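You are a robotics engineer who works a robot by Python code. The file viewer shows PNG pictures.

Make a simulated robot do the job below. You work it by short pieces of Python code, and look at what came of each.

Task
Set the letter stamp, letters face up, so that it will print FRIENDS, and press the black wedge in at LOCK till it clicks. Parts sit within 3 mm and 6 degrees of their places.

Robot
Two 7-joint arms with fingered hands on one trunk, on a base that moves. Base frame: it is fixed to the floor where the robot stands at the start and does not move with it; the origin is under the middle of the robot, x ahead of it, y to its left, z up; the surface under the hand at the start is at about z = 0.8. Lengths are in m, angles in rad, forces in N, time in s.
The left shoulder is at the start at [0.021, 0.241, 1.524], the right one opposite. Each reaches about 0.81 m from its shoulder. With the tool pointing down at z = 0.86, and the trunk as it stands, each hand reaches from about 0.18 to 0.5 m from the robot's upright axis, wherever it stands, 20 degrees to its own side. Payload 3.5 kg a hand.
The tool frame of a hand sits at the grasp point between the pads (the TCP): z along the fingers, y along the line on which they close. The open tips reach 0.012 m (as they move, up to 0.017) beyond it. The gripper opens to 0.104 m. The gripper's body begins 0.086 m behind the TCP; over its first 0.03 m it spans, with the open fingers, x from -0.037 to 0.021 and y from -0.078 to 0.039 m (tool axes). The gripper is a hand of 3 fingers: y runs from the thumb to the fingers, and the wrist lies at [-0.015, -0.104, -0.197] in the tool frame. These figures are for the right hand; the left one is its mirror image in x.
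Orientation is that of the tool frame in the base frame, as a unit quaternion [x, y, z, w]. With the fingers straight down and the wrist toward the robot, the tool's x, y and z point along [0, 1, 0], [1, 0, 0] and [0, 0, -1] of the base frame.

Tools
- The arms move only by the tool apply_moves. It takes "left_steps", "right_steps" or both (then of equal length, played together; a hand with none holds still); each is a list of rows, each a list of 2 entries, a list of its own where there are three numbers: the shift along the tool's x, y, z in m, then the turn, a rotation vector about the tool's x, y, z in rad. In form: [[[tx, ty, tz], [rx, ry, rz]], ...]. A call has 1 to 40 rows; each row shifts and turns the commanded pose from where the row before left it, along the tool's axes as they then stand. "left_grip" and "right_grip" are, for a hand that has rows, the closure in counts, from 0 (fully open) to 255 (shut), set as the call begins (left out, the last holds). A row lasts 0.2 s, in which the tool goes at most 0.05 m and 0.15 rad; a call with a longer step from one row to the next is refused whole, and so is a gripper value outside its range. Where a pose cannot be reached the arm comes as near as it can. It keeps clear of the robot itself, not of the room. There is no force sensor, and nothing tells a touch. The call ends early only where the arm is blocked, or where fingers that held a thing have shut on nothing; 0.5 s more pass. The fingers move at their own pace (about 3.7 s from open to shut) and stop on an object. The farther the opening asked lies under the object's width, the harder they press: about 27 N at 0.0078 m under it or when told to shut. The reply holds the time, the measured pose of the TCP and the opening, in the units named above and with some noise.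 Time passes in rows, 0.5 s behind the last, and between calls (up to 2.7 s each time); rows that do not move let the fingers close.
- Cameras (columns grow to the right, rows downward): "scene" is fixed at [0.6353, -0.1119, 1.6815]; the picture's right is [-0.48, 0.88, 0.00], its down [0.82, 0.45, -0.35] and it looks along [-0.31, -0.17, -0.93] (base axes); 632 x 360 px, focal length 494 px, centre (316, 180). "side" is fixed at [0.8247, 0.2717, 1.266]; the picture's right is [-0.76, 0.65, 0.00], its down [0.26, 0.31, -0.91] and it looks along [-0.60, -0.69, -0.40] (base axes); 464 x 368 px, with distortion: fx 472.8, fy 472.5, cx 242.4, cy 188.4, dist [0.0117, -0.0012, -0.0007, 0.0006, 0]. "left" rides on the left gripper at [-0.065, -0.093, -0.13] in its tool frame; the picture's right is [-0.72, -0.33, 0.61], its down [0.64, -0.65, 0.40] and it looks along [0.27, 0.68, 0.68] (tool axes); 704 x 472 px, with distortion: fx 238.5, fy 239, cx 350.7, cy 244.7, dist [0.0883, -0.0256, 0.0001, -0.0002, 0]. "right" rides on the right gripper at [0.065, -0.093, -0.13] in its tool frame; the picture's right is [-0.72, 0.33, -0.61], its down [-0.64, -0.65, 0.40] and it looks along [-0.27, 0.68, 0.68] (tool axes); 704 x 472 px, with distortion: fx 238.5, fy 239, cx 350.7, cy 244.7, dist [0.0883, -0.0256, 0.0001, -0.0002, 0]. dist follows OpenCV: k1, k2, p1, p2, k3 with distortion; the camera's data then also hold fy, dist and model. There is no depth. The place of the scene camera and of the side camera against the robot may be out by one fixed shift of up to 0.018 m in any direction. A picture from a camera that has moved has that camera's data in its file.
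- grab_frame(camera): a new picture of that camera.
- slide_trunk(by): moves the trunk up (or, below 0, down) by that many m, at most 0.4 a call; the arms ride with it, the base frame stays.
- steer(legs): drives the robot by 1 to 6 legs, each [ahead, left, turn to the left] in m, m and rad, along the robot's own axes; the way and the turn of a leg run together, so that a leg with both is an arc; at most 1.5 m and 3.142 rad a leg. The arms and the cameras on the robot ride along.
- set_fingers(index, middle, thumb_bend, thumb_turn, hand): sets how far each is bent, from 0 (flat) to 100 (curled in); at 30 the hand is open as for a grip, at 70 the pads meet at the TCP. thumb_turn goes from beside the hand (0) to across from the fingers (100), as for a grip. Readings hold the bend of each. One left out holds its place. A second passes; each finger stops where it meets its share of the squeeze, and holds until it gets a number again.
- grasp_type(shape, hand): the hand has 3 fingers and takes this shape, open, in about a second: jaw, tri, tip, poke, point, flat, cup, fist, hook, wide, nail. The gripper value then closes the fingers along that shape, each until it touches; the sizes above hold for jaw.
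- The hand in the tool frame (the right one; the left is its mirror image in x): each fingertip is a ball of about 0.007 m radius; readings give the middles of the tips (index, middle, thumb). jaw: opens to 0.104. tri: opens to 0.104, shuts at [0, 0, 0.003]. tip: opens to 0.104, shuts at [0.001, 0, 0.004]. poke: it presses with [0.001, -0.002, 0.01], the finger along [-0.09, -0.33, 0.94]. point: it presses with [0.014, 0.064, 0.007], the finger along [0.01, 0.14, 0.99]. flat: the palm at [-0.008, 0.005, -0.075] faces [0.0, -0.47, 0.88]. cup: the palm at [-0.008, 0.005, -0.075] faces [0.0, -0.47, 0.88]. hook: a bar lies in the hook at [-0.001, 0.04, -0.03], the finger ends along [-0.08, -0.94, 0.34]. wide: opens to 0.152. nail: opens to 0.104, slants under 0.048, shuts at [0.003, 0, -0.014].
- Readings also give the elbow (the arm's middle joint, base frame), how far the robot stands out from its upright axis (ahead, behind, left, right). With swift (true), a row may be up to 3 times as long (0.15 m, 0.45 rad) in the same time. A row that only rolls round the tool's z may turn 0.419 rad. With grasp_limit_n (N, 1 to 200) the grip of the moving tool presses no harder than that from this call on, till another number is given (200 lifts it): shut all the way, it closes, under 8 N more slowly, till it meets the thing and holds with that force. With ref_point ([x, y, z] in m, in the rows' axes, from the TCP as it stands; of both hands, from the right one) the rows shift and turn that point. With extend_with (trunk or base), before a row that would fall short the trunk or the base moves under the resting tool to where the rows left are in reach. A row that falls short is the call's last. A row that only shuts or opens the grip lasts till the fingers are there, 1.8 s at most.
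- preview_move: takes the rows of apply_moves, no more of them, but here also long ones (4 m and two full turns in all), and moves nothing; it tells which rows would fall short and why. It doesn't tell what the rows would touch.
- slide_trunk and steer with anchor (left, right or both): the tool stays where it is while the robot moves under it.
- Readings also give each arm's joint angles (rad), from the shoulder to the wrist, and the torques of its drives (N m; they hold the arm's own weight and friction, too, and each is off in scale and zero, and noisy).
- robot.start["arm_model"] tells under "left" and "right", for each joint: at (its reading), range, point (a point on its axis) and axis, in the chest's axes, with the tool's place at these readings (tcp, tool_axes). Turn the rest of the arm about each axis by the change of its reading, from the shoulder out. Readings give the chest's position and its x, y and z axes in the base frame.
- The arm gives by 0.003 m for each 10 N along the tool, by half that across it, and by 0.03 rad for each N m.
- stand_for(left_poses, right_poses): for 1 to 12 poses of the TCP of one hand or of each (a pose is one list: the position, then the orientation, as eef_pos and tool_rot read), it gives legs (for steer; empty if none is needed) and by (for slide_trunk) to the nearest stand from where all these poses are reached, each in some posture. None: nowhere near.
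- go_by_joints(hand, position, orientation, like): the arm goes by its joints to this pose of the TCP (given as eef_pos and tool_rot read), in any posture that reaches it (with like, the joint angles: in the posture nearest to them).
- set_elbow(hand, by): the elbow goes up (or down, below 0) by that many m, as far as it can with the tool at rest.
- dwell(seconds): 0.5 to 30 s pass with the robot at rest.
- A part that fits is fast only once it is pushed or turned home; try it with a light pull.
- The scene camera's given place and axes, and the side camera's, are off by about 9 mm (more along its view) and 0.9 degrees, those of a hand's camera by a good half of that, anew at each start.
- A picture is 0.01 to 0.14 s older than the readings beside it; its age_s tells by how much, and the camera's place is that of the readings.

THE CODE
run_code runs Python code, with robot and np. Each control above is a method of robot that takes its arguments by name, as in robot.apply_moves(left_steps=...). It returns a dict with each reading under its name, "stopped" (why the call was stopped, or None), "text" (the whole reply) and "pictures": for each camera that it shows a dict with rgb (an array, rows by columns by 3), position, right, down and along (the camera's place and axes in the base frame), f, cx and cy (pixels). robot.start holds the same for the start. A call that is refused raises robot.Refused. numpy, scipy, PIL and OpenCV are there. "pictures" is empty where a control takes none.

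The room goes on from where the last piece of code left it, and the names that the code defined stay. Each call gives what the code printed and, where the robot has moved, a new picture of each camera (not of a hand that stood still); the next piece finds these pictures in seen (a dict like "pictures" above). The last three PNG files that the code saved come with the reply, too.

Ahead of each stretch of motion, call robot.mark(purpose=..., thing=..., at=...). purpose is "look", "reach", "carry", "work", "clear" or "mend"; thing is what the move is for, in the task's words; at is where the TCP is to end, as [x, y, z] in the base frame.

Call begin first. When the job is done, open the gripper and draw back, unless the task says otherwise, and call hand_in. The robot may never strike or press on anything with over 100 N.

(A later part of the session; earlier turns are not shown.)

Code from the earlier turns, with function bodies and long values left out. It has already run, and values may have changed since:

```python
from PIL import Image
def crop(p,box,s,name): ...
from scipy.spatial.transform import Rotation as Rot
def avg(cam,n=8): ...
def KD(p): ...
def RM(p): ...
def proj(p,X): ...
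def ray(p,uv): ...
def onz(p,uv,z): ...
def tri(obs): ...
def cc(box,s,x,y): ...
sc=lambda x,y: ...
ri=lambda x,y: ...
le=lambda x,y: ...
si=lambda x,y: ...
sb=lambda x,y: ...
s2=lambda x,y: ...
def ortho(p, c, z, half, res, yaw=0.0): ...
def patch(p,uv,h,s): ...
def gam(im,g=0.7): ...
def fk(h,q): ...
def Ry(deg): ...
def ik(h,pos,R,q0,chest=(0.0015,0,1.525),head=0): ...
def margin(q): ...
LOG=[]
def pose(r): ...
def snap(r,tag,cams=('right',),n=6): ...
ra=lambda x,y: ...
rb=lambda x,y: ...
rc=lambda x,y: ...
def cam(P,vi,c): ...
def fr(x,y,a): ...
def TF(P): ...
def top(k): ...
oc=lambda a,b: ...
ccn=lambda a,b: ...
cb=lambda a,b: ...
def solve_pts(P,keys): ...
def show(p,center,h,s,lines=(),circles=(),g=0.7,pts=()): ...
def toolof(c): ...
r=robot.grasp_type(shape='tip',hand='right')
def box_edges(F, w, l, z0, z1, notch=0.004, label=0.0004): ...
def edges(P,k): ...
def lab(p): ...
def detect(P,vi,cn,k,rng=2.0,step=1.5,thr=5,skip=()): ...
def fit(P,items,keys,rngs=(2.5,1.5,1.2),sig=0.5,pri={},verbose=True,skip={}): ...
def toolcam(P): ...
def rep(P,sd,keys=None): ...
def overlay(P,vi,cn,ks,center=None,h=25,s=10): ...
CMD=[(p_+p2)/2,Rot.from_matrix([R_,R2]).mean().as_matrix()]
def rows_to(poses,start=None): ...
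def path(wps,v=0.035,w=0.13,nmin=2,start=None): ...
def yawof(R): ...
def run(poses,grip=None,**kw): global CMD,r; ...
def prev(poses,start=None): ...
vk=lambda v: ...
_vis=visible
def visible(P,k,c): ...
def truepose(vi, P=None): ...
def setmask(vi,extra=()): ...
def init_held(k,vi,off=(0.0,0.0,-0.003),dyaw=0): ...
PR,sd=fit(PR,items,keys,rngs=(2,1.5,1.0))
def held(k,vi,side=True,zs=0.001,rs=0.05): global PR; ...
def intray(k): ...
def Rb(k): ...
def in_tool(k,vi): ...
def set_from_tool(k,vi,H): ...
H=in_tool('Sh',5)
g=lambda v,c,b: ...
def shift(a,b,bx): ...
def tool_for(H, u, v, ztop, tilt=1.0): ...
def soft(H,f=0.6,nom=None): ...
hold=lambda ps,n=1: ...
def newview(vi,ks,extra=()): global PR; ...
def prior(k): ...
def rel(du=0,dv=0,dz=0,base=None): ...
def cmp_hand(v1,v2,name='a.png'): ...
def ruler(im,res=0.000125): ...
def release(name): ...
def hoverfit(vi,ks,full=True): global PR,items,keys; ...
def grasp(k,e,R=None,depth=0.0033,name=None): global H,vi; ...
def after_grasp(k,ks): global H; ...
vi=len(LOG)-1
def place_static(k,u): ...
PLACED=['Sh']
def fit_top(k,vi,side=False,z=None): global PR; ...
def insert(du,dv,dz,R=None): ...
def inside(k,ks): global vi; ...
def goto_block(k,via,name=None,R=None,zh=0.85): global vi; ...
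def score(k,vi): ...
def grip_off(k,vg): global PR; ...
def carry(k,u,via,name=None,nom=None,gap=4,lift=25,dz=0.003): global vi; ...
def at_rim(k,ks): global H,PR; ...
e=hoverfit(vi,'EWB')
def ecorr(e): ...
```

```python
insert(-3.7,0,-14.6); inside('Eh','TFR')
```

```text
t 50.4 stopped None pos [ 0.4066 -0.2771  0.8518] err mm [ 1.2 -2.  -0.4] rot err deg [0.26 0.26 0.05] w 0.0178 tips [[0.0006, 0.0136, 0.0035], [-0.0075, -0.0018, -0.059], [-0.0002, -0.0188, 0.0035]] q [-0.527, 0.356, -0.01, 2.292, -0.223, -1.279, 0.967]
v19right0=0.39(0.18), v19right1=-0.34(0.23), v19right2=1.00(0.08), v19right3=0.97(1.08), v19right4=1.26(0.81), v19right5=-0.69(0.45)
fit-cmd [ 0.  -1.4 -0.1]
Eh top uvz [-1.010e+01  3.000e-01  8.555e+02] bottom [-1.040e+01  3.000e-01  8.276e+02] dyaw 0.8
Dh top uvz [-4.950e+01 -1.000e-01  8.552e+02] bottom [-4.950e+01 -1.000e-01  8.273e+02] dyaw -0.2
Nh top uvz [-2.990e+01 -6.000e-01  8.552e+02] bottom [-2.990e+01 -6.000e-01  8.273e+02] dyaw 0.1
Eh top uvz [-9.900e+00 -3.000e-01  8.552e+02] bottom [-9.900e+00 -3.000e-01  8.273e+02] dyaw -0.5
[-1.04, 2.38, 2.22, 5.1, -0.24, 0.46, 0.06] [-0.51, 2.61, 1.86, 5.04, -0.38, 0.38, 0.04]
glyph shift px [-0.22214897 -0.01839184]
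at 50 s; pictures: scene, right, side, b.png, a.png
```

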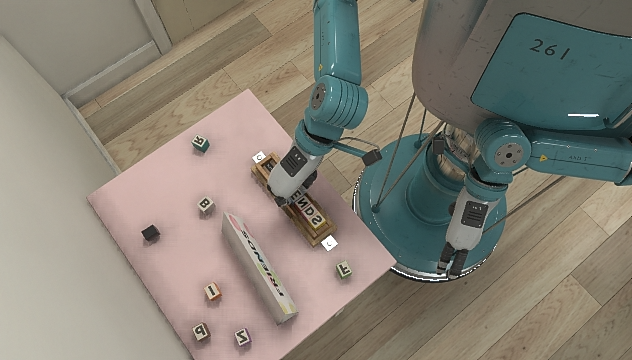

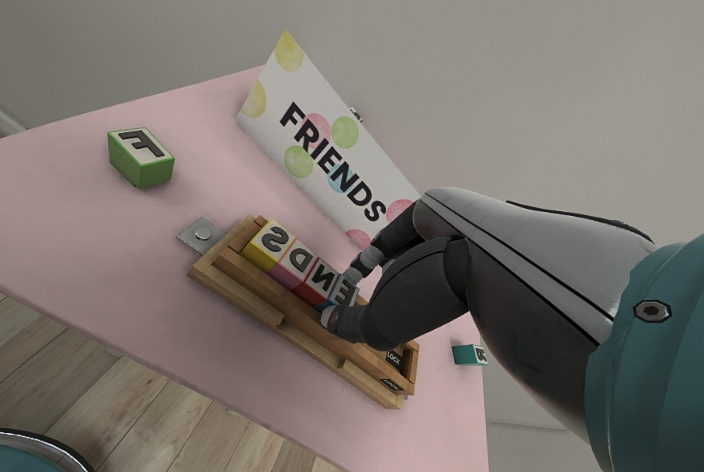

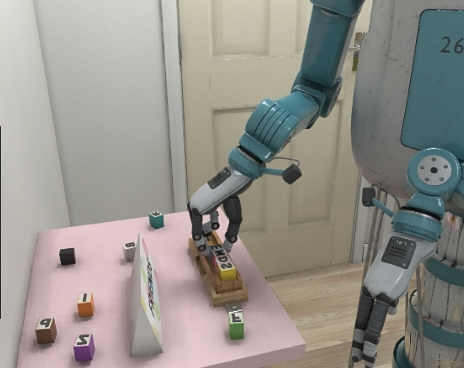

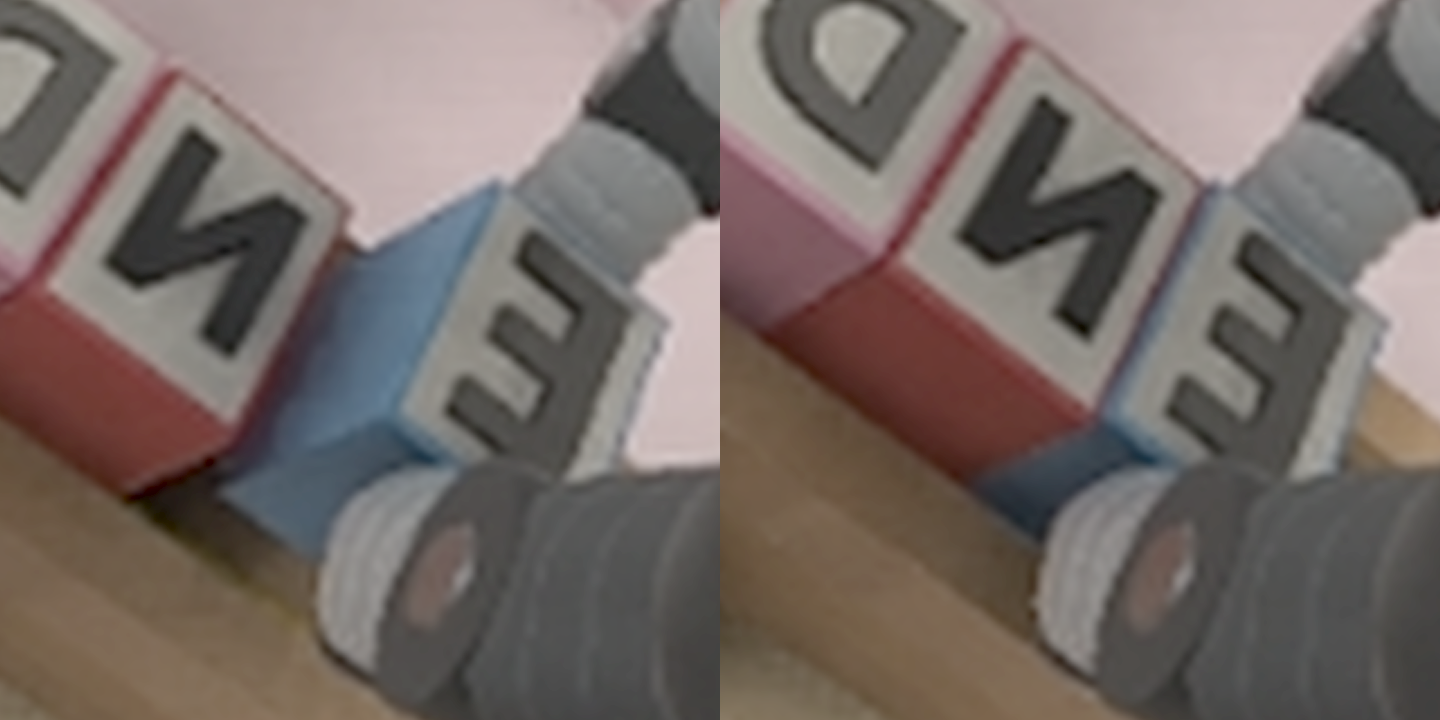

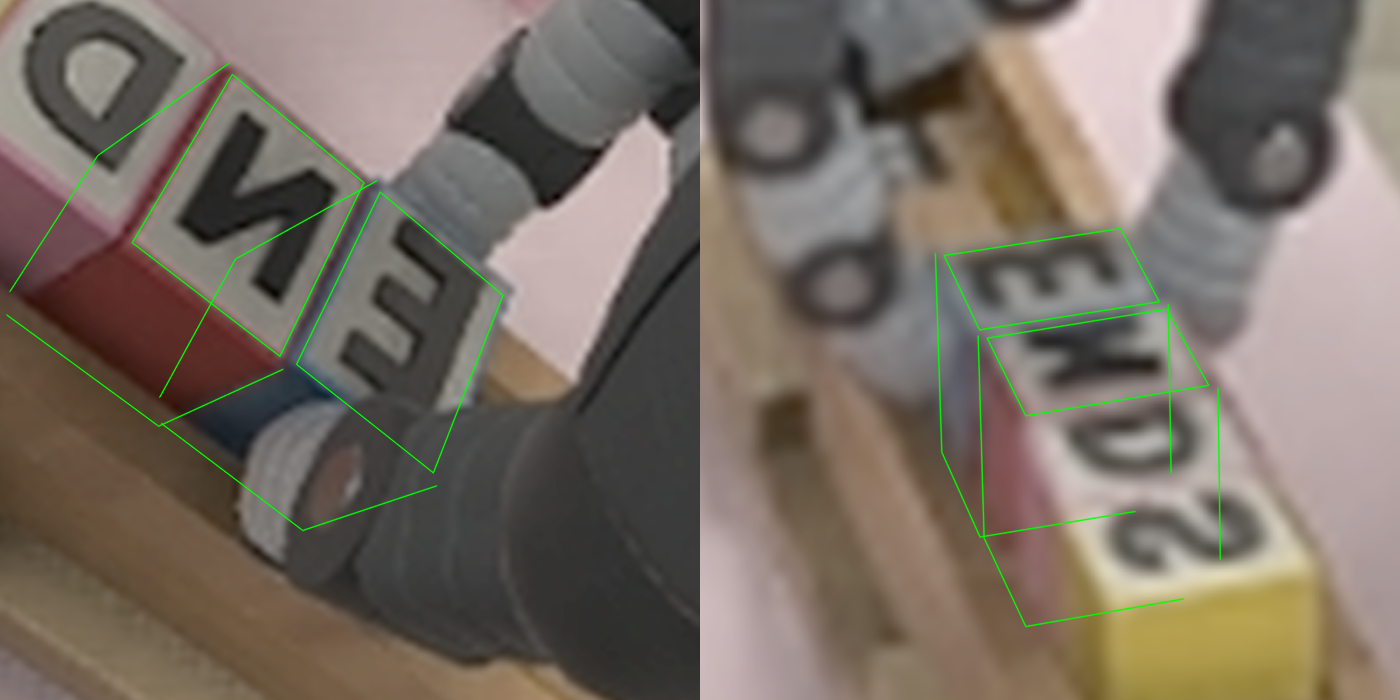

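```python
def Rt(a,t): return Ry(a)@Rot.from_euler('y',t,degrees=True).as_matrix()
nw=np.array([np.cos(PR['ta']),np.sin(PR['ta']),0])
BODY=np.array([[0.065,-0.093,-0.13],[-0.015,-0.104,-0.197]]+[[x,y,z] for x in(-0.037,0.024) for y in(-0.078,0.039) for z in(-0.086,-0.116)]+[[x,y,z] for x in(-0.028,0.012) for y in(-0.045,0.055) for z in(-0.025,-0.06)]+[[x,y,0.012] for x in(-0.008,0.008) for y in(-0.035,0.035)])
def clear(ps,held=False):
    B=np.vstack([BODY]+([[[x,y,0.027] for x in(-.018,.018) for y in(-.015,.015)]] if held else [])); wall=1;card=1
    for p,R in ps:
        X=p+B@R.T; wall=min(wall,0.785-(X@nw).max()); q=X[:,:2]-[0.498,-0.361]; dd=q@[0.876,-0.48]; s=q@[0.48,0.876]
        hw=np.clip((0.889-X[:,2])/0.088,0,1)*0.021; card=min(card,np.sqrt(np.maximum(abs(dd)-hw,0)**2+np.maximum(X[:,2]-0.889,0)**2+np.maximum(np.maximum(-s,s-0.2),0)**2).min())
    print('clear wall %.3f card %.3f'%(wall,card))
aI=np.degrees(PR['Ia'])
for t in (15,20):
    RI=Rt(aI,t); tg=np.array([PR['Ix'],PR['Iy'],0.85])
    wp=[rel(dz=14),rel(2,0,30),((0.455,-0.29,0.925),Rt(-48,t*.3)),((0.53,-0.305,0.935),Rt(-82,t*.65)),((0.595,-0.317,0.915),Rt(-108,t*.9)),(tg+[-0.002,0,0.025],RI),(tg,RI)]
    ps=path(wp+[(tg-[0,0,0.024],RI)],v=0.03); print(len(ps)); clear(ps); prev(ps)
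    T=TF(PR)(0.014,0.002,0.867); RT=Rt(np.degrees(PR['ta']),t)
    prev(path([rel(dz=30),(T+[0.05,0,0.07],Rt(-45,t)),(T+[0,0,0.02],RT),(T-[0,0,0.015],RT)]))
```

```text
17
clear wall 0.054 card 0.028
every row is in reach
right fingertips at the last pose, as now bent (base frame): [[0.611, -0.335, 0.821], [0.598, -0.31, 0.879], [0.627, -0.306, 0.822]]
every row is in reach
right fingertips at the last pose, as now bent (base frame): [[0.41, -0.303, 0.847], [0.386, -0.319, 0.905], [0.379, -0.29, 0.848]]
17
clear wall 0.067 card 0.021
every row is in reach
right fingertips at the last pose, as now bent (base frame): [[0.611, -0.335, 0.822], [0.594, -0.307, 0.877], [0.627, -0.306, 0.823]]
every row is in reach
right fingertips at the last pose, as now bent (base frame): [[0.41, -0.303, 0.847], [0.384, -0.323, 0.903], [0.379, -0.29, 0.848]]
at 50 s; pictures: scene, side
```

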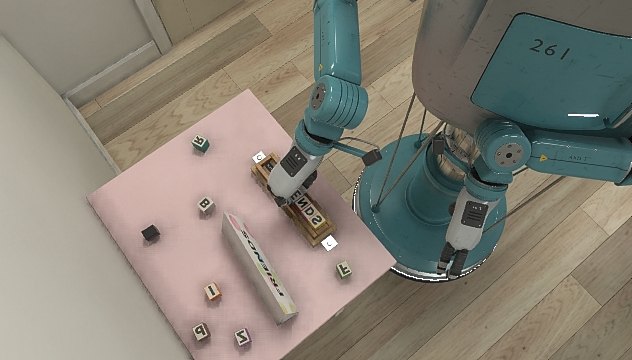

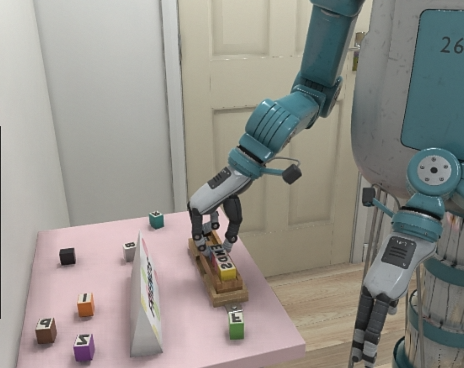

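```python
release('letter E'); PLACED.append('Eh')
t=15; RI=Rt(aI,t); tg=np.array([PR['Ix'],PR['Iy'],0.85])
wp=[rel(dz=14),rel(2,0,30),((0.455,-0.29,0.925),Rt(-48,t*.3)),((0.53,-0.305,0.935),Rt(-82,t*.65)),((0.595,-0.317,0.915),Rt(-108,t*.9)),(tg+[-0.002,0,0.025],RI),(tg,RI)]
robot.mark(purpose='reach',thing='letter I',at=[PR['Ix'],PR['Iy'],0.826])
run(hold(path(wp,v=0.03))); snap(r,'hoverI',('right','side','scene')); vi=len(LOG)-1
```

```text
t 51.9 stopped None pos [ 0.406  -0.2752  0.8514] err mm [ 0.6 -0.1 -0.8] rot err deg [0.26 0.26 0.05] w 0.037 tips [[-0.0002, 0.0264, 0.0044], [-0.0083, -0.0043, -0.0479], [-0.0006, -0.0273, 0.0029]] q [-0.527, 0.354, -0.01, 2.288, -0.225, -1.276, 0.967]
t 55.5 stopped None pos [ 0.6153 -0.3223  0.851 ] err mm [-1.  -1.7  1. ] rot err deg [ 0.14 -0.11 -0.05] w 0.0369 tips [[-0.0002, 0.0264, 0.0044], [-0.0086, -0.0039, -0.0466], [-0.0006, -0.0273, 0.0029]] q [0.569, 0.047, 0.209, 1.115, -0.74, -1.749, 2.133]
at 55 s; pictures: scene, right, side
```

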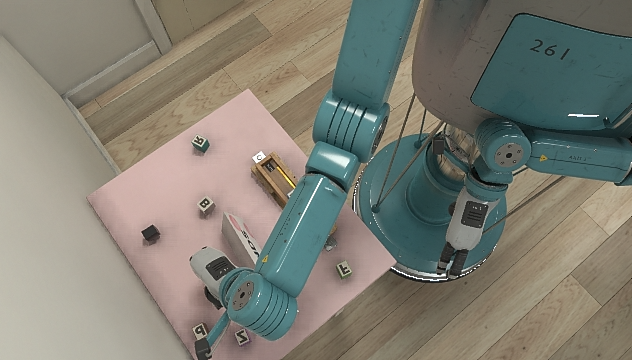

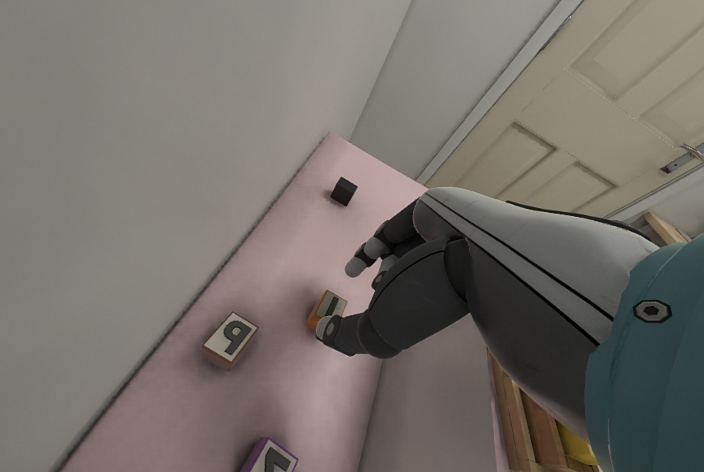

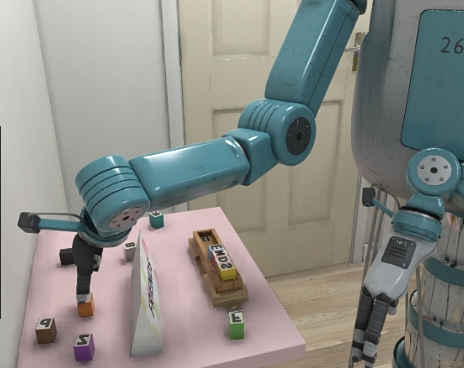

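```python
e=hoverfit(vi,'IPWZ')
Image.fromarray(np.hstack([overlay(PR,vi,'right','I',None,35,10),overlay(PR,vi,'right','P',None,35,10)])).save('a.png')
```

```text
n 5402 rms 0.45
right0=1.71(0.30), right1=-0.20(0.35), right2=-4.08(0.77), right3=-6.18(1.39), right4=-4.86(1.18), right5=4.08(1.52), Ix=615.93(0.48), Iy=-320.00(0.54), Ia=-118.63(0.25), zt=801.35(0.61), tx=399.12(0.52), ty=-283.17(0.54), ta=-22.92(0.11), ztop=838.79(0.60), zf=827.51(0.61), ww=17.52(0.09), wl=24.02(0.13), wh=24.87(0.27), v20right0=-0.22(0.58), v20right1=-1.20(0.44), v20right2=-0.09(0.42), v20right3=-1.10(1.31), v20right4=0.77(1.52), v20right5=0.47(1.40)
fit-cmd [-2.3 -2.1 -0.2] [ 0.11 -0.15 -0.01]
at 55 s; pictures: a.png
```

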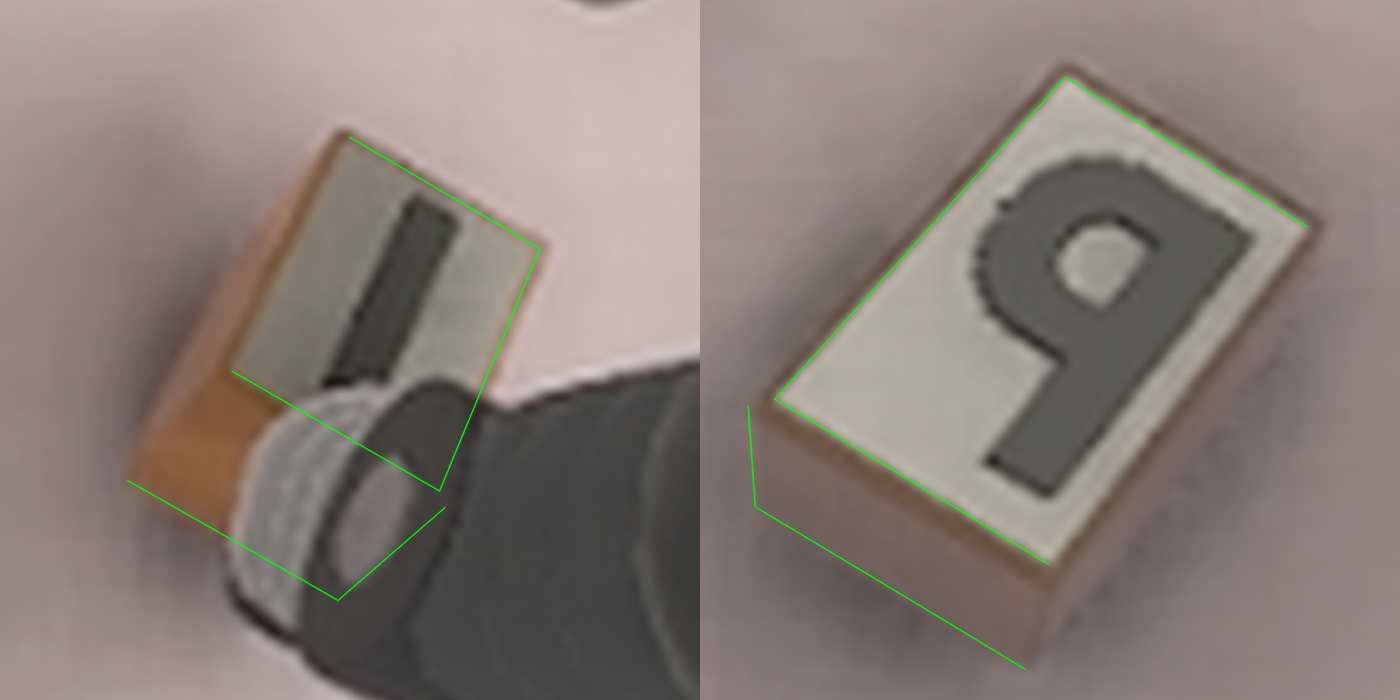

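```python
def visible(P,k,c):
    out=_vis(P,k,c)
    if k[0] in 'T': return out
    if k[0]=='W': return [0,1,2,3]+[i for i in out if i>=8]
    return [4,5,6,7]+[i for i in out if i>=8]
ee=np.array([-0.0017,-0.0018,-0.0004])-RI[:,1]*0.0012
grasp('I',ee,R=Rt(np.degrees(PR['Ia']),15)); after_grasp('I','PWZ')
NOMI=Rt(90,15).T; soft(H,1,NOMI)
```

```text
t 56.4 stopped None pos [ 0.6165 -0.3199  0.8251] err mm [ 0.9 -1.5 -1. ] rot err deg [ 0.14 -0.11 -0.1 ] w 0.0369 tips [[-0.0002, 0.0264, 0.0044], [-0.0086, -0.0039, -0.0466], [-0.0006, -0.0273, 0.0029]] q [0.583, 0.045, 0.215, 1.004, -0.738, -1.676, 2.197]
t 57.9 stopped None pos [ 0.6165 -0.3198  0.8251] err mm [ 0.9 -1.4 -1. ] rot err deg [ 0.23 -0.12  0.06] w 0.019 tips [[0.0008, 0.0161, 0.0036], [-0.0082, -0.0041, -0.0527], [-0.0001, -0.0177, 0.0035]] q [0.583, 0.045, 0.215, 1.004, -0.738, -1.676, 2.197]
v21right0=0.24(0.23), v21right1=-0.53(0.17), v21right2=1.32(0.09), v21right3=-1.56(0.81), v21right4=0.39(1.22), v21right5=1.72(0.99)
fit-cmd [-1.3 -1.2 -0.7]
Ihx=616.01(0.12), Ihy=-318.73(0.14), Ihz=829.32(0.10), Iha=-121.07(0.79), Ihrx=-0.10(0.62), Ihry=-0.73(1.00)
in tool [ 2.01 -1.65 -3.5 ]
in-hand rot [ -0.4 -15.6   2.4]
in-hand rot [-0.7 -0.6  2.3]
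at 58 s; pictures: scene, right, side, a.png
```

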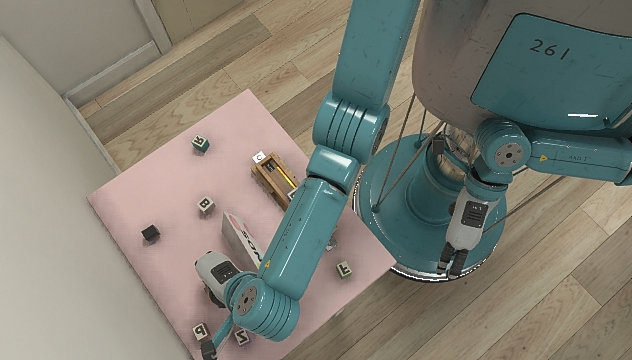

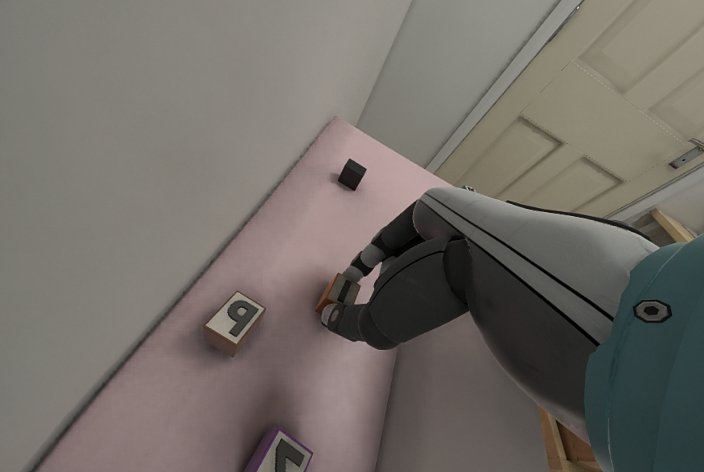

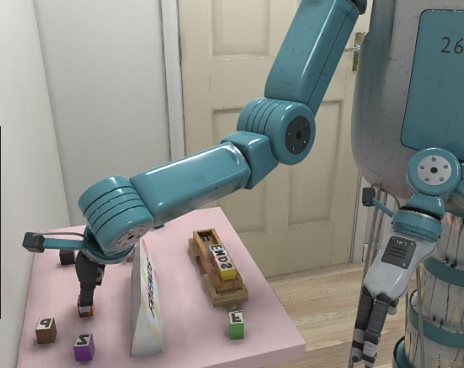

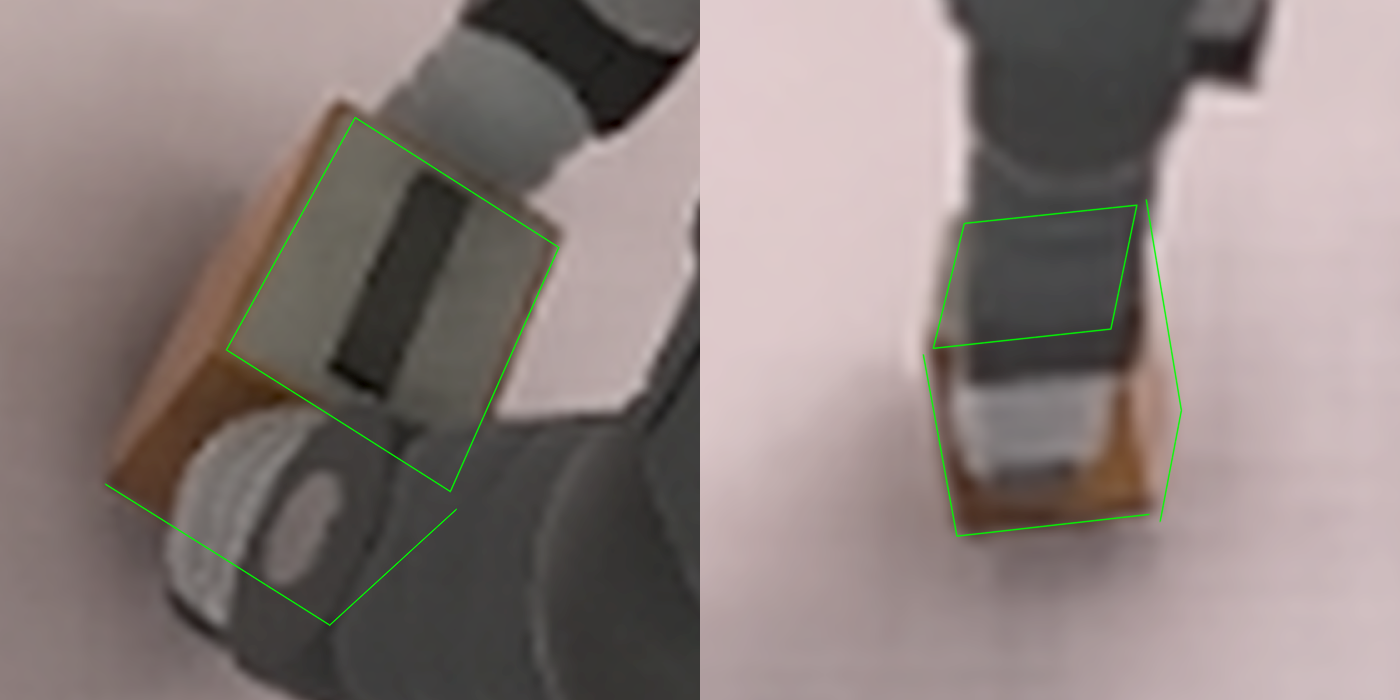

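```python
nomI=soft(H,0.4,NOMI)[1]
via=[((0.595,-0.317,0.92),Rt(-108,15)),((0.53,-0.315,0.942),Rt(-80,15)),((0.455,-0.315,0.925),Rt(-46,15))]
tgt=tool_for((H[0],nomI),0.014,0,0.87); clear(path([rel(dz=45)]+via+[rel(14,1,10,tgt),tgt],v=0.03),True)
carry('I',10.1,via,nom=nomI,lift=45); at_rim('Ih','TFR')
```

```text
in-hand rot [-0.7 -0.6  2.3]
clear wall 0.056 card 0.022
every row is in reach
right fingertips at the last pose, as now bent (base frame): [[0.411, -0.302, 0.862], [0.383, -0.317, 0.914], [0.379, -0.29, 0.863]]
t 61.9 stopped None pos [ 0.3937 -0.2968  0.8666] err mm [-1.5 -0.8  0.1] rot err deg [-0.17 -0.01 -0.09] w 0.0188 tips [[0.0008, 0.0161, 0.0036], [-0.0087, -0.0025, -0.0583], [-0.0001, -0.0177, 0.0035]] q [-0.77, 0.394, 0.23, 2.32, 0.096, -0.892, 0.97]
v22right0=0.32(0.23), v22right1=0.33(0.30), v22right2=-0.31(0.11), v22right3=0.85(1.28), v22right4=3.31(0.88), v22right5=-0.69(0.42)
fit-cmd [-0.8 -0.1  0.2]
from grasp:
Ih top uvz [ 12.8  -1.  870.7] bottom [ 13.   -1.1 842.7] dyaw -1.5
Nh top uvz [-3.000e+01 -5.000e-01  8.555e+02] bottom [-3.000e+01 -5.000e-01  8.275e+02] dyaw -0.4
Eh top uvz [-1.000e+01  3.000e-01  8.555e+02] bottom [-1.000e+01  3.000e-01  8.275e+02] dyaw 0.0
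refit:
Ih top uvz [ 12.4  -1.5 871. ] bottom [ 12.7  -1.2 843.1] dyaw -0.8
glyph shift [ 0.04454166 -0.33984935]
at 62 s; pictures: scene, right, side, a.png
```

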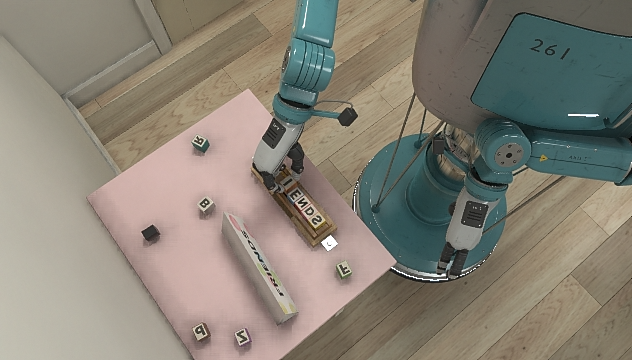

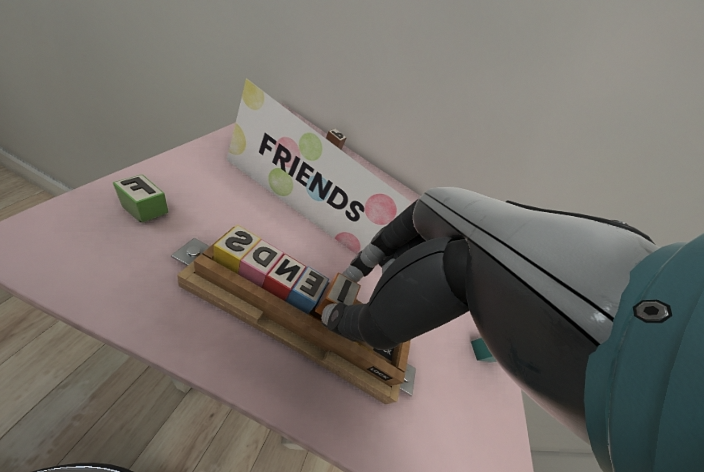

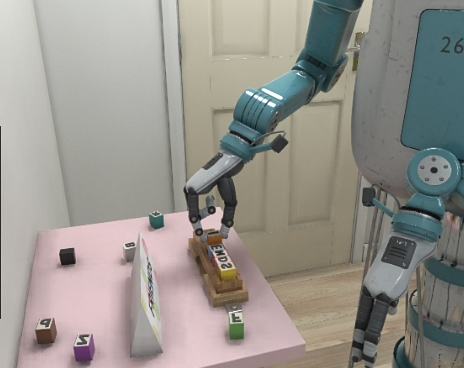

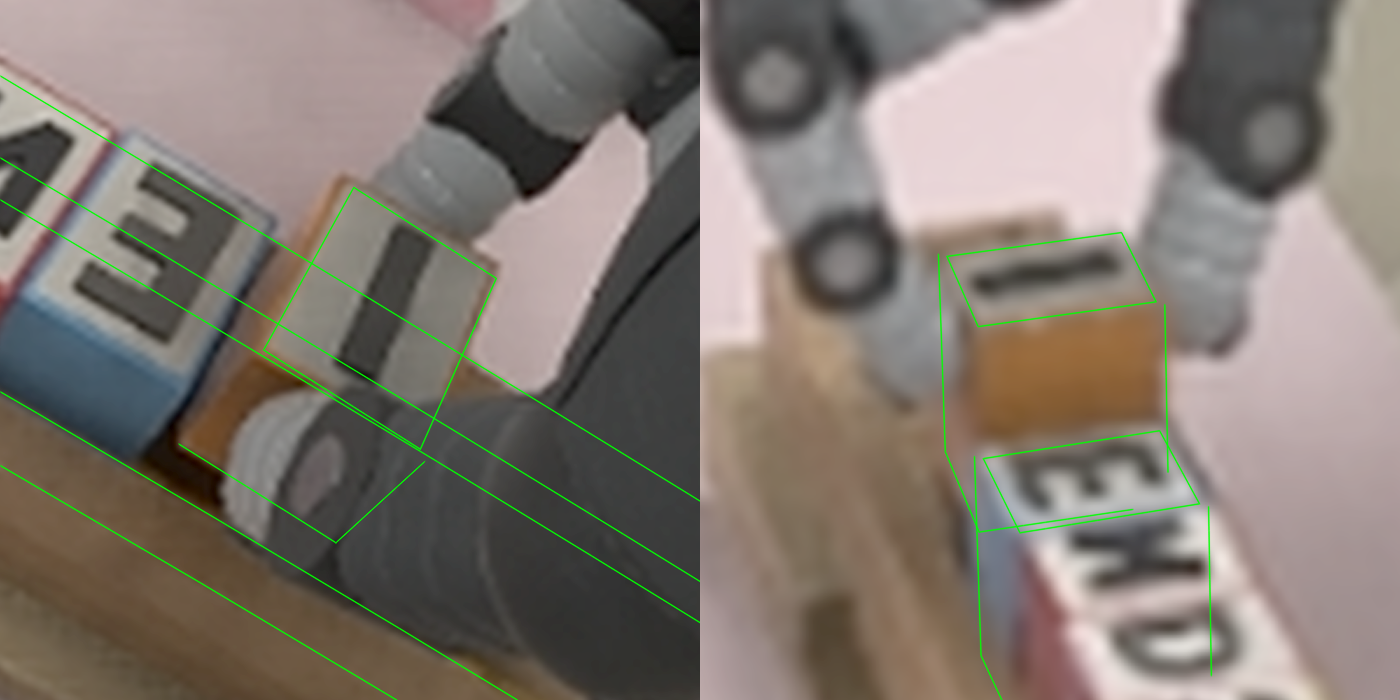

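```python
Rz=lambda d:Rot.from_euler('z',d,degrees=True).as_matrix()
insert(-2.4,1.1,-15.3,R=Rz(0.7)@CMD[1]); inside('Ih','TF')
```

```text
t 63.3 stopped None pos [ 0.3974 -0.2956  0.8509] err mm [ 0.3 -1.4 -0.3] rot err deg [-0.1  -0.02 -0.21] w 0.0188 tips [[0.0008, 0.0161, 0.0036], [-0.0087, -0.0025, -0.0583], [-0.0001, -0.0177, 0.0035]] q [-0.749, 0.386, 0.208, 2.262, 0.084, -0.848, 0.96]
v23right0=-0.99(0.29), v23right1=-0.47(0.29), v23right2=-0.07(0.13), v23right3=-0.09(1.33), v23right4=-0.19(1.24), v23right5=-1.36(0.49)
fit-cmd [-1.  -0.7  0.2]
Ih top uvz [1.100e+01 2.000e-01 8.553e+02] bottom [1.120e+01 2.000e-01 8.273e+02] dyaw -1.1
Nh top uvz [-3.010e+01 -2.000e-01  8.555e+02] bottom [-3.010e+01 -2.000e-01  8.275e+02] dyaw 0.2
Eh top uvz [-9.500e+00 -2.000e-01  8.555e+02] bottom [-9.500e+00 -2.000e-01  8.275e+02] dyaw 0.8
Ih top uvz [1.020e+01 1.000e-01 8.555e+02] bottom [1.020e+01 1.000e-01 8.275e+02] dyaw 0.3
[-2.56, 2.83, 2.64, 4.62, -0.04, 0.52, 0.09] [-2.8, 1.98, 2.26, 4.04, -0.11, 0.39, 0.03]
glyph shift px [-0.01190404 -0.28081346]
at 63 s; pictures: scene, right, side, b.png, a.png
```

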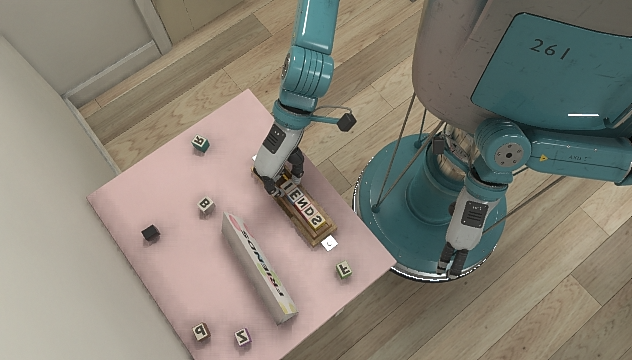

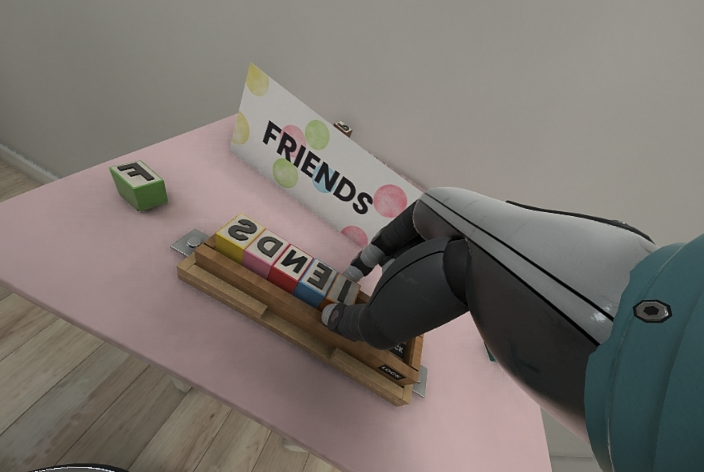

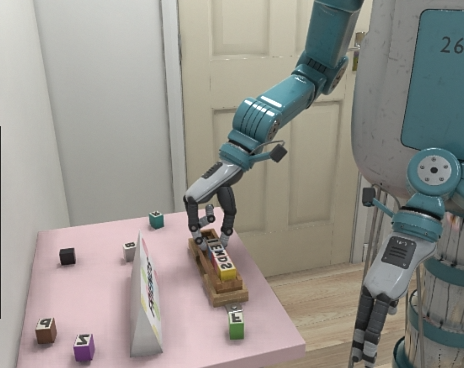

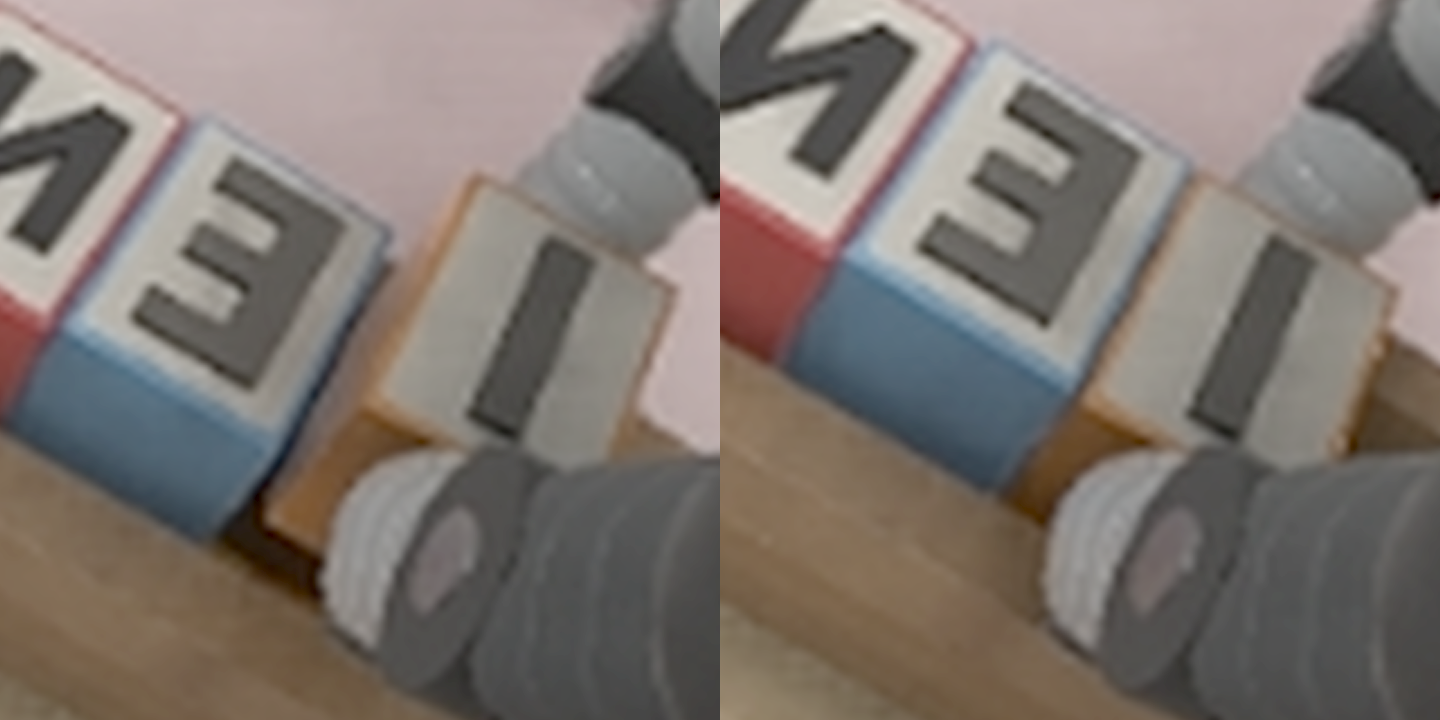

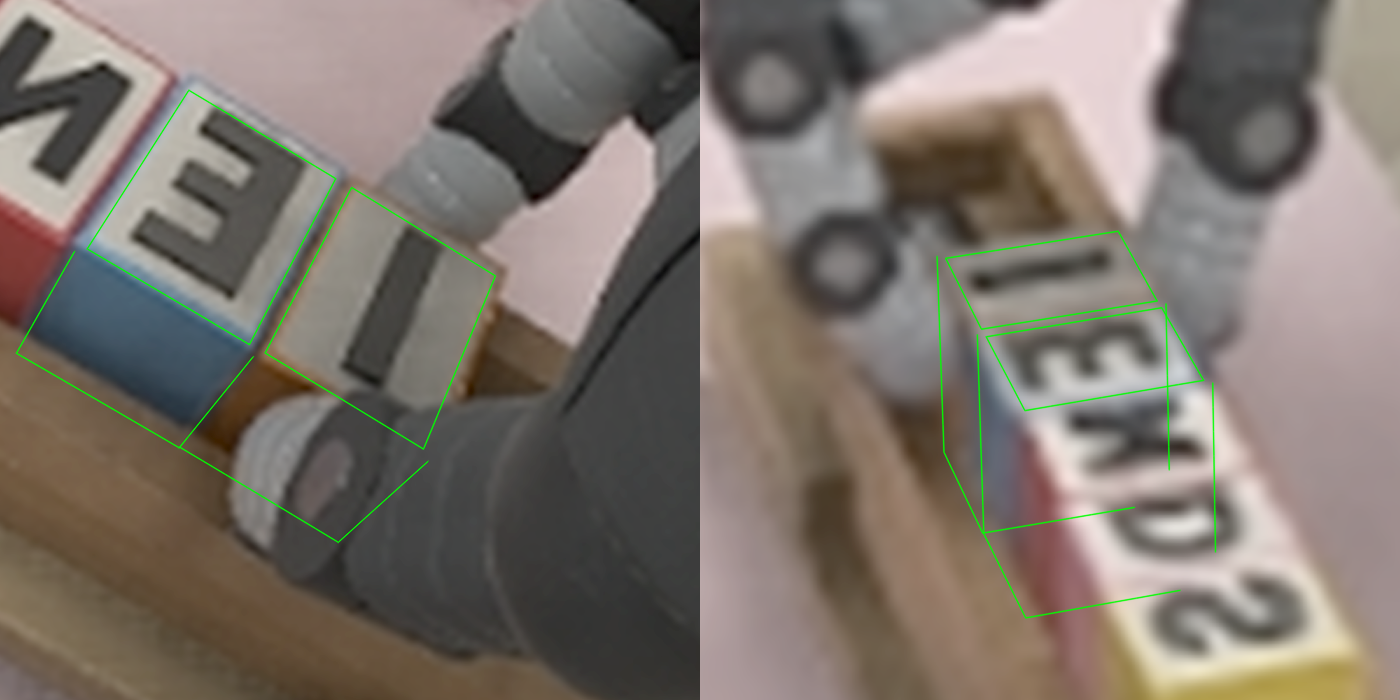

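```python
release('letter I'); PLACED.append('Ih')
n0=len(LOG); goto_block('R',[((0.40,-0.41,0.888),Rt(28,7))])
if len(LOG)>n0:
    e=hoverfit(vi,'RBT')
    Image.fromarray(np.hstack([overlay(PR,vi,'right','R',None,35,10),overlay(PR,vi,'right','T',None,70,5)])).save('a.png')
```

```text
t 64.7 stopped None pos [ 0.3964 -0.2956  0.8508] err mm [-0.7 -1.4 -0.4] rot err deg [-0.1  -0.02 -0.21] w 0.0371 tips [[0.0002, 0.0248, 0.003], [-0.0093, -0.004, -0.049], [0.0002, -0.0272, 0.0025]] q [-0.749, 0.386, 0.208, 2.26, 0.082, -0.846, 0.96]
every row is in reach
right fingertips at the last pose, as now bent (base frame): [[0.39, -0.47, 0.845], [0.398, -0.5, 0.898], [0.389, -0.523, 0.846]]
t 68.8 stopped None pos [ 0.3898 -0.496   0.8486] err mm [ 0.5 -1.3 -1.4] rot err deg [-0.11  0.    0.05] w 0.0371 tips [[0.0002, 0.0248, 0.003], [-0.0086, -0.004, -0.0486], [0.0002, -0.0272, 0.0025]] q [-0.548, 1.042, 0.347, 1.241, 1.876, -1.37, -2.021]
n 5822 rms 0.46
right0=1.62(0.29), right1=-0.16(0.34), right2=-3.89(0.65), right3=-6.56(1.35), right4=-5.27(1.12), right5=3.91(1.48), Rx=389.34(0.39), Ry=-494.47(0.39), Ra=90.08(0.43), zt=801.19(0.53), tx=399.23(0.49), ty=-283.31(0.45), ta=-22.92(0.11), ztop=838.61(0.53), zf=827.32(0.53), ww=17.53(0.09), wl=24.03(0.12), wh=24.97(0.24), v24right0=-0.18(0.46), v24right1=-0.75(0.53), v24right2=-0.01(0.54), v24right3=-1.03(1.36), v24right4=-1.80(1.29), v24right5=-1.47(1.30)
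fit-cmd [-1.1 -0.2 -1.5] [ 0.    0.08 -0.05]
at 69 s; pictures: scene, right, side, a.png
```

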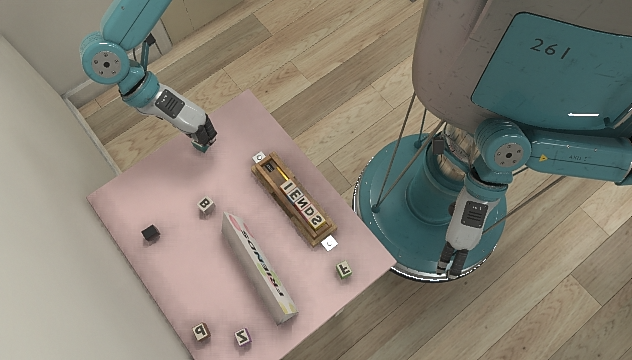

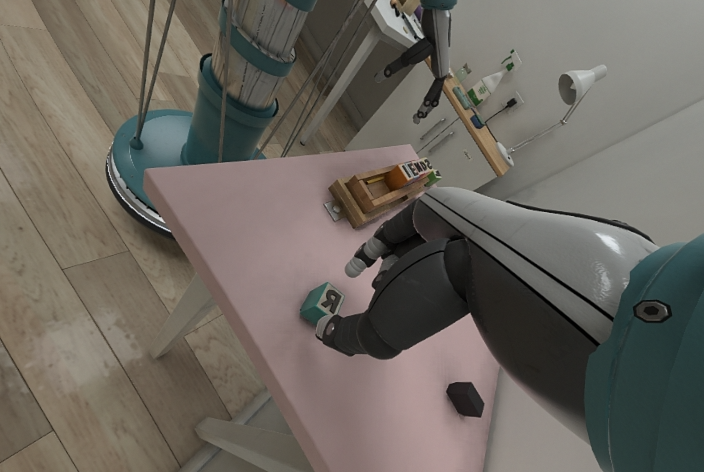

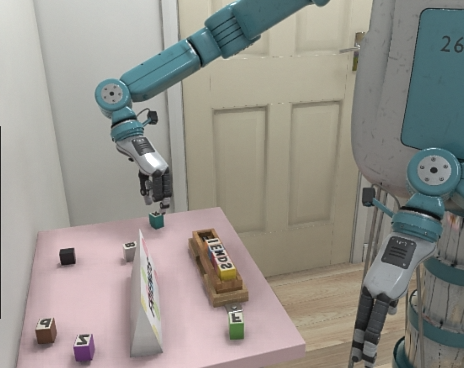

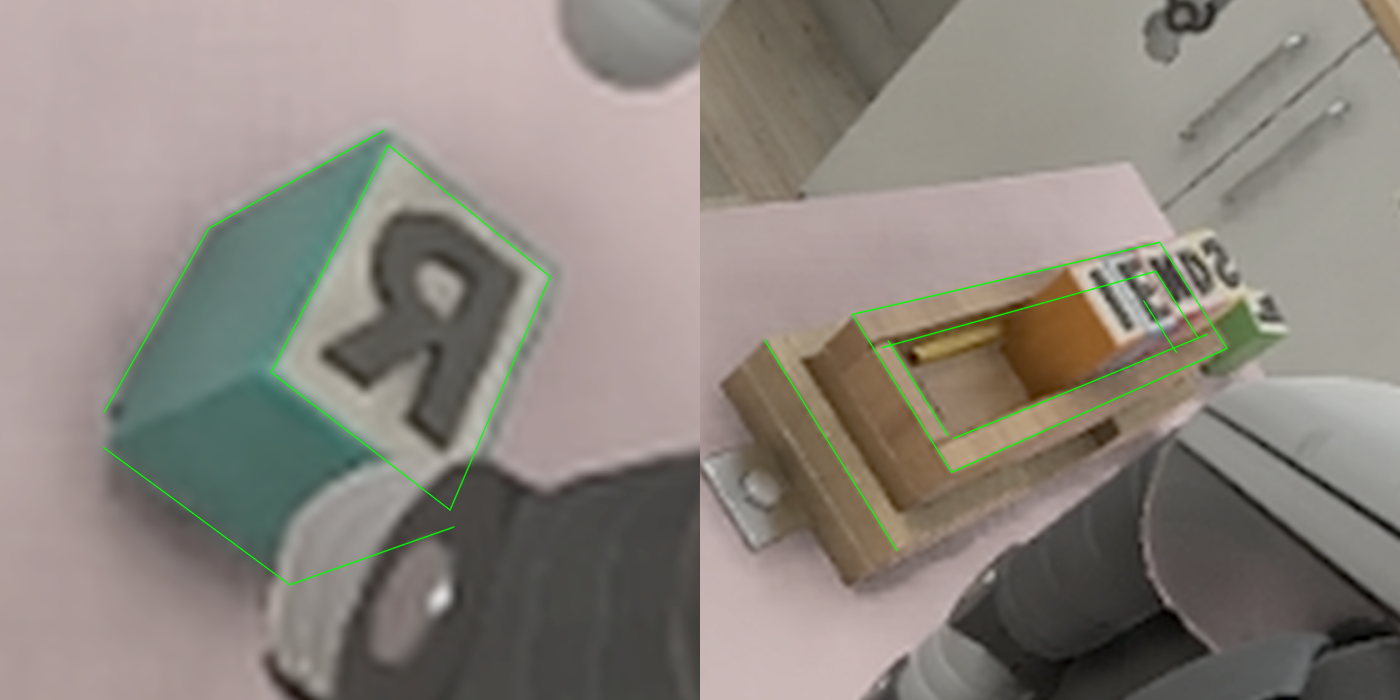

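```python
grasp('R',ecorr(e)); after_grasp('R','TW')
```

```text
t 69.7 stopped None pos [ 0.3916 -0.4943  0.8244] err mm [ 0.7 -1.6 -2.4] rot err deg [-0.11  0.11 -0.31] w 0.0371 tips [[0.0002, 0.0248, 0.003], [-0.0086, -0.004, -0.0486], [0.0002, -0.0272, 0.0025]] q [-0.452, 1.028, 0.237, 1.162, 1.871, -1.346, -2.065]
t 71.2 stopped None pos [ 0.3917 -0.4944  0.8246] err mm [ 0.8 -1.7 -2.2] rot err deg [-0.23  0.11 -0.31] w 0.0189 tips [[0.0004, 0.0139, 0.0044], [-0.0086, -0.0027, -0.052], [-0.0002, -0.019, 0.0024]] q [-0.454, 1.028, 0.239, 1.162, 1.871, -1.346, -2.065]
v25right0=-0.88(0.33), v25right1=0.01(0.36), v25right2=-0.92(0.22), v25right3=-0.54(1.04), v25right4=2.03(1.23), v25right5=-4.04(0.50)
fit-cmd [-1.7 -0.8 -1.1]
Rhx=389.45(0.09), Rhy=-494.85(0.22), Rhz=829.16(0.10), Rha=90.65(0.68), Rhrx=-0.50(0.79), Rhry=0.50(0.30)
in tool [-0.23 -1.42 -3.46]
in-hand rot [ 0.3  0.2 -1. ]
at 71 s; pictures: scene, right, side, a.png
```

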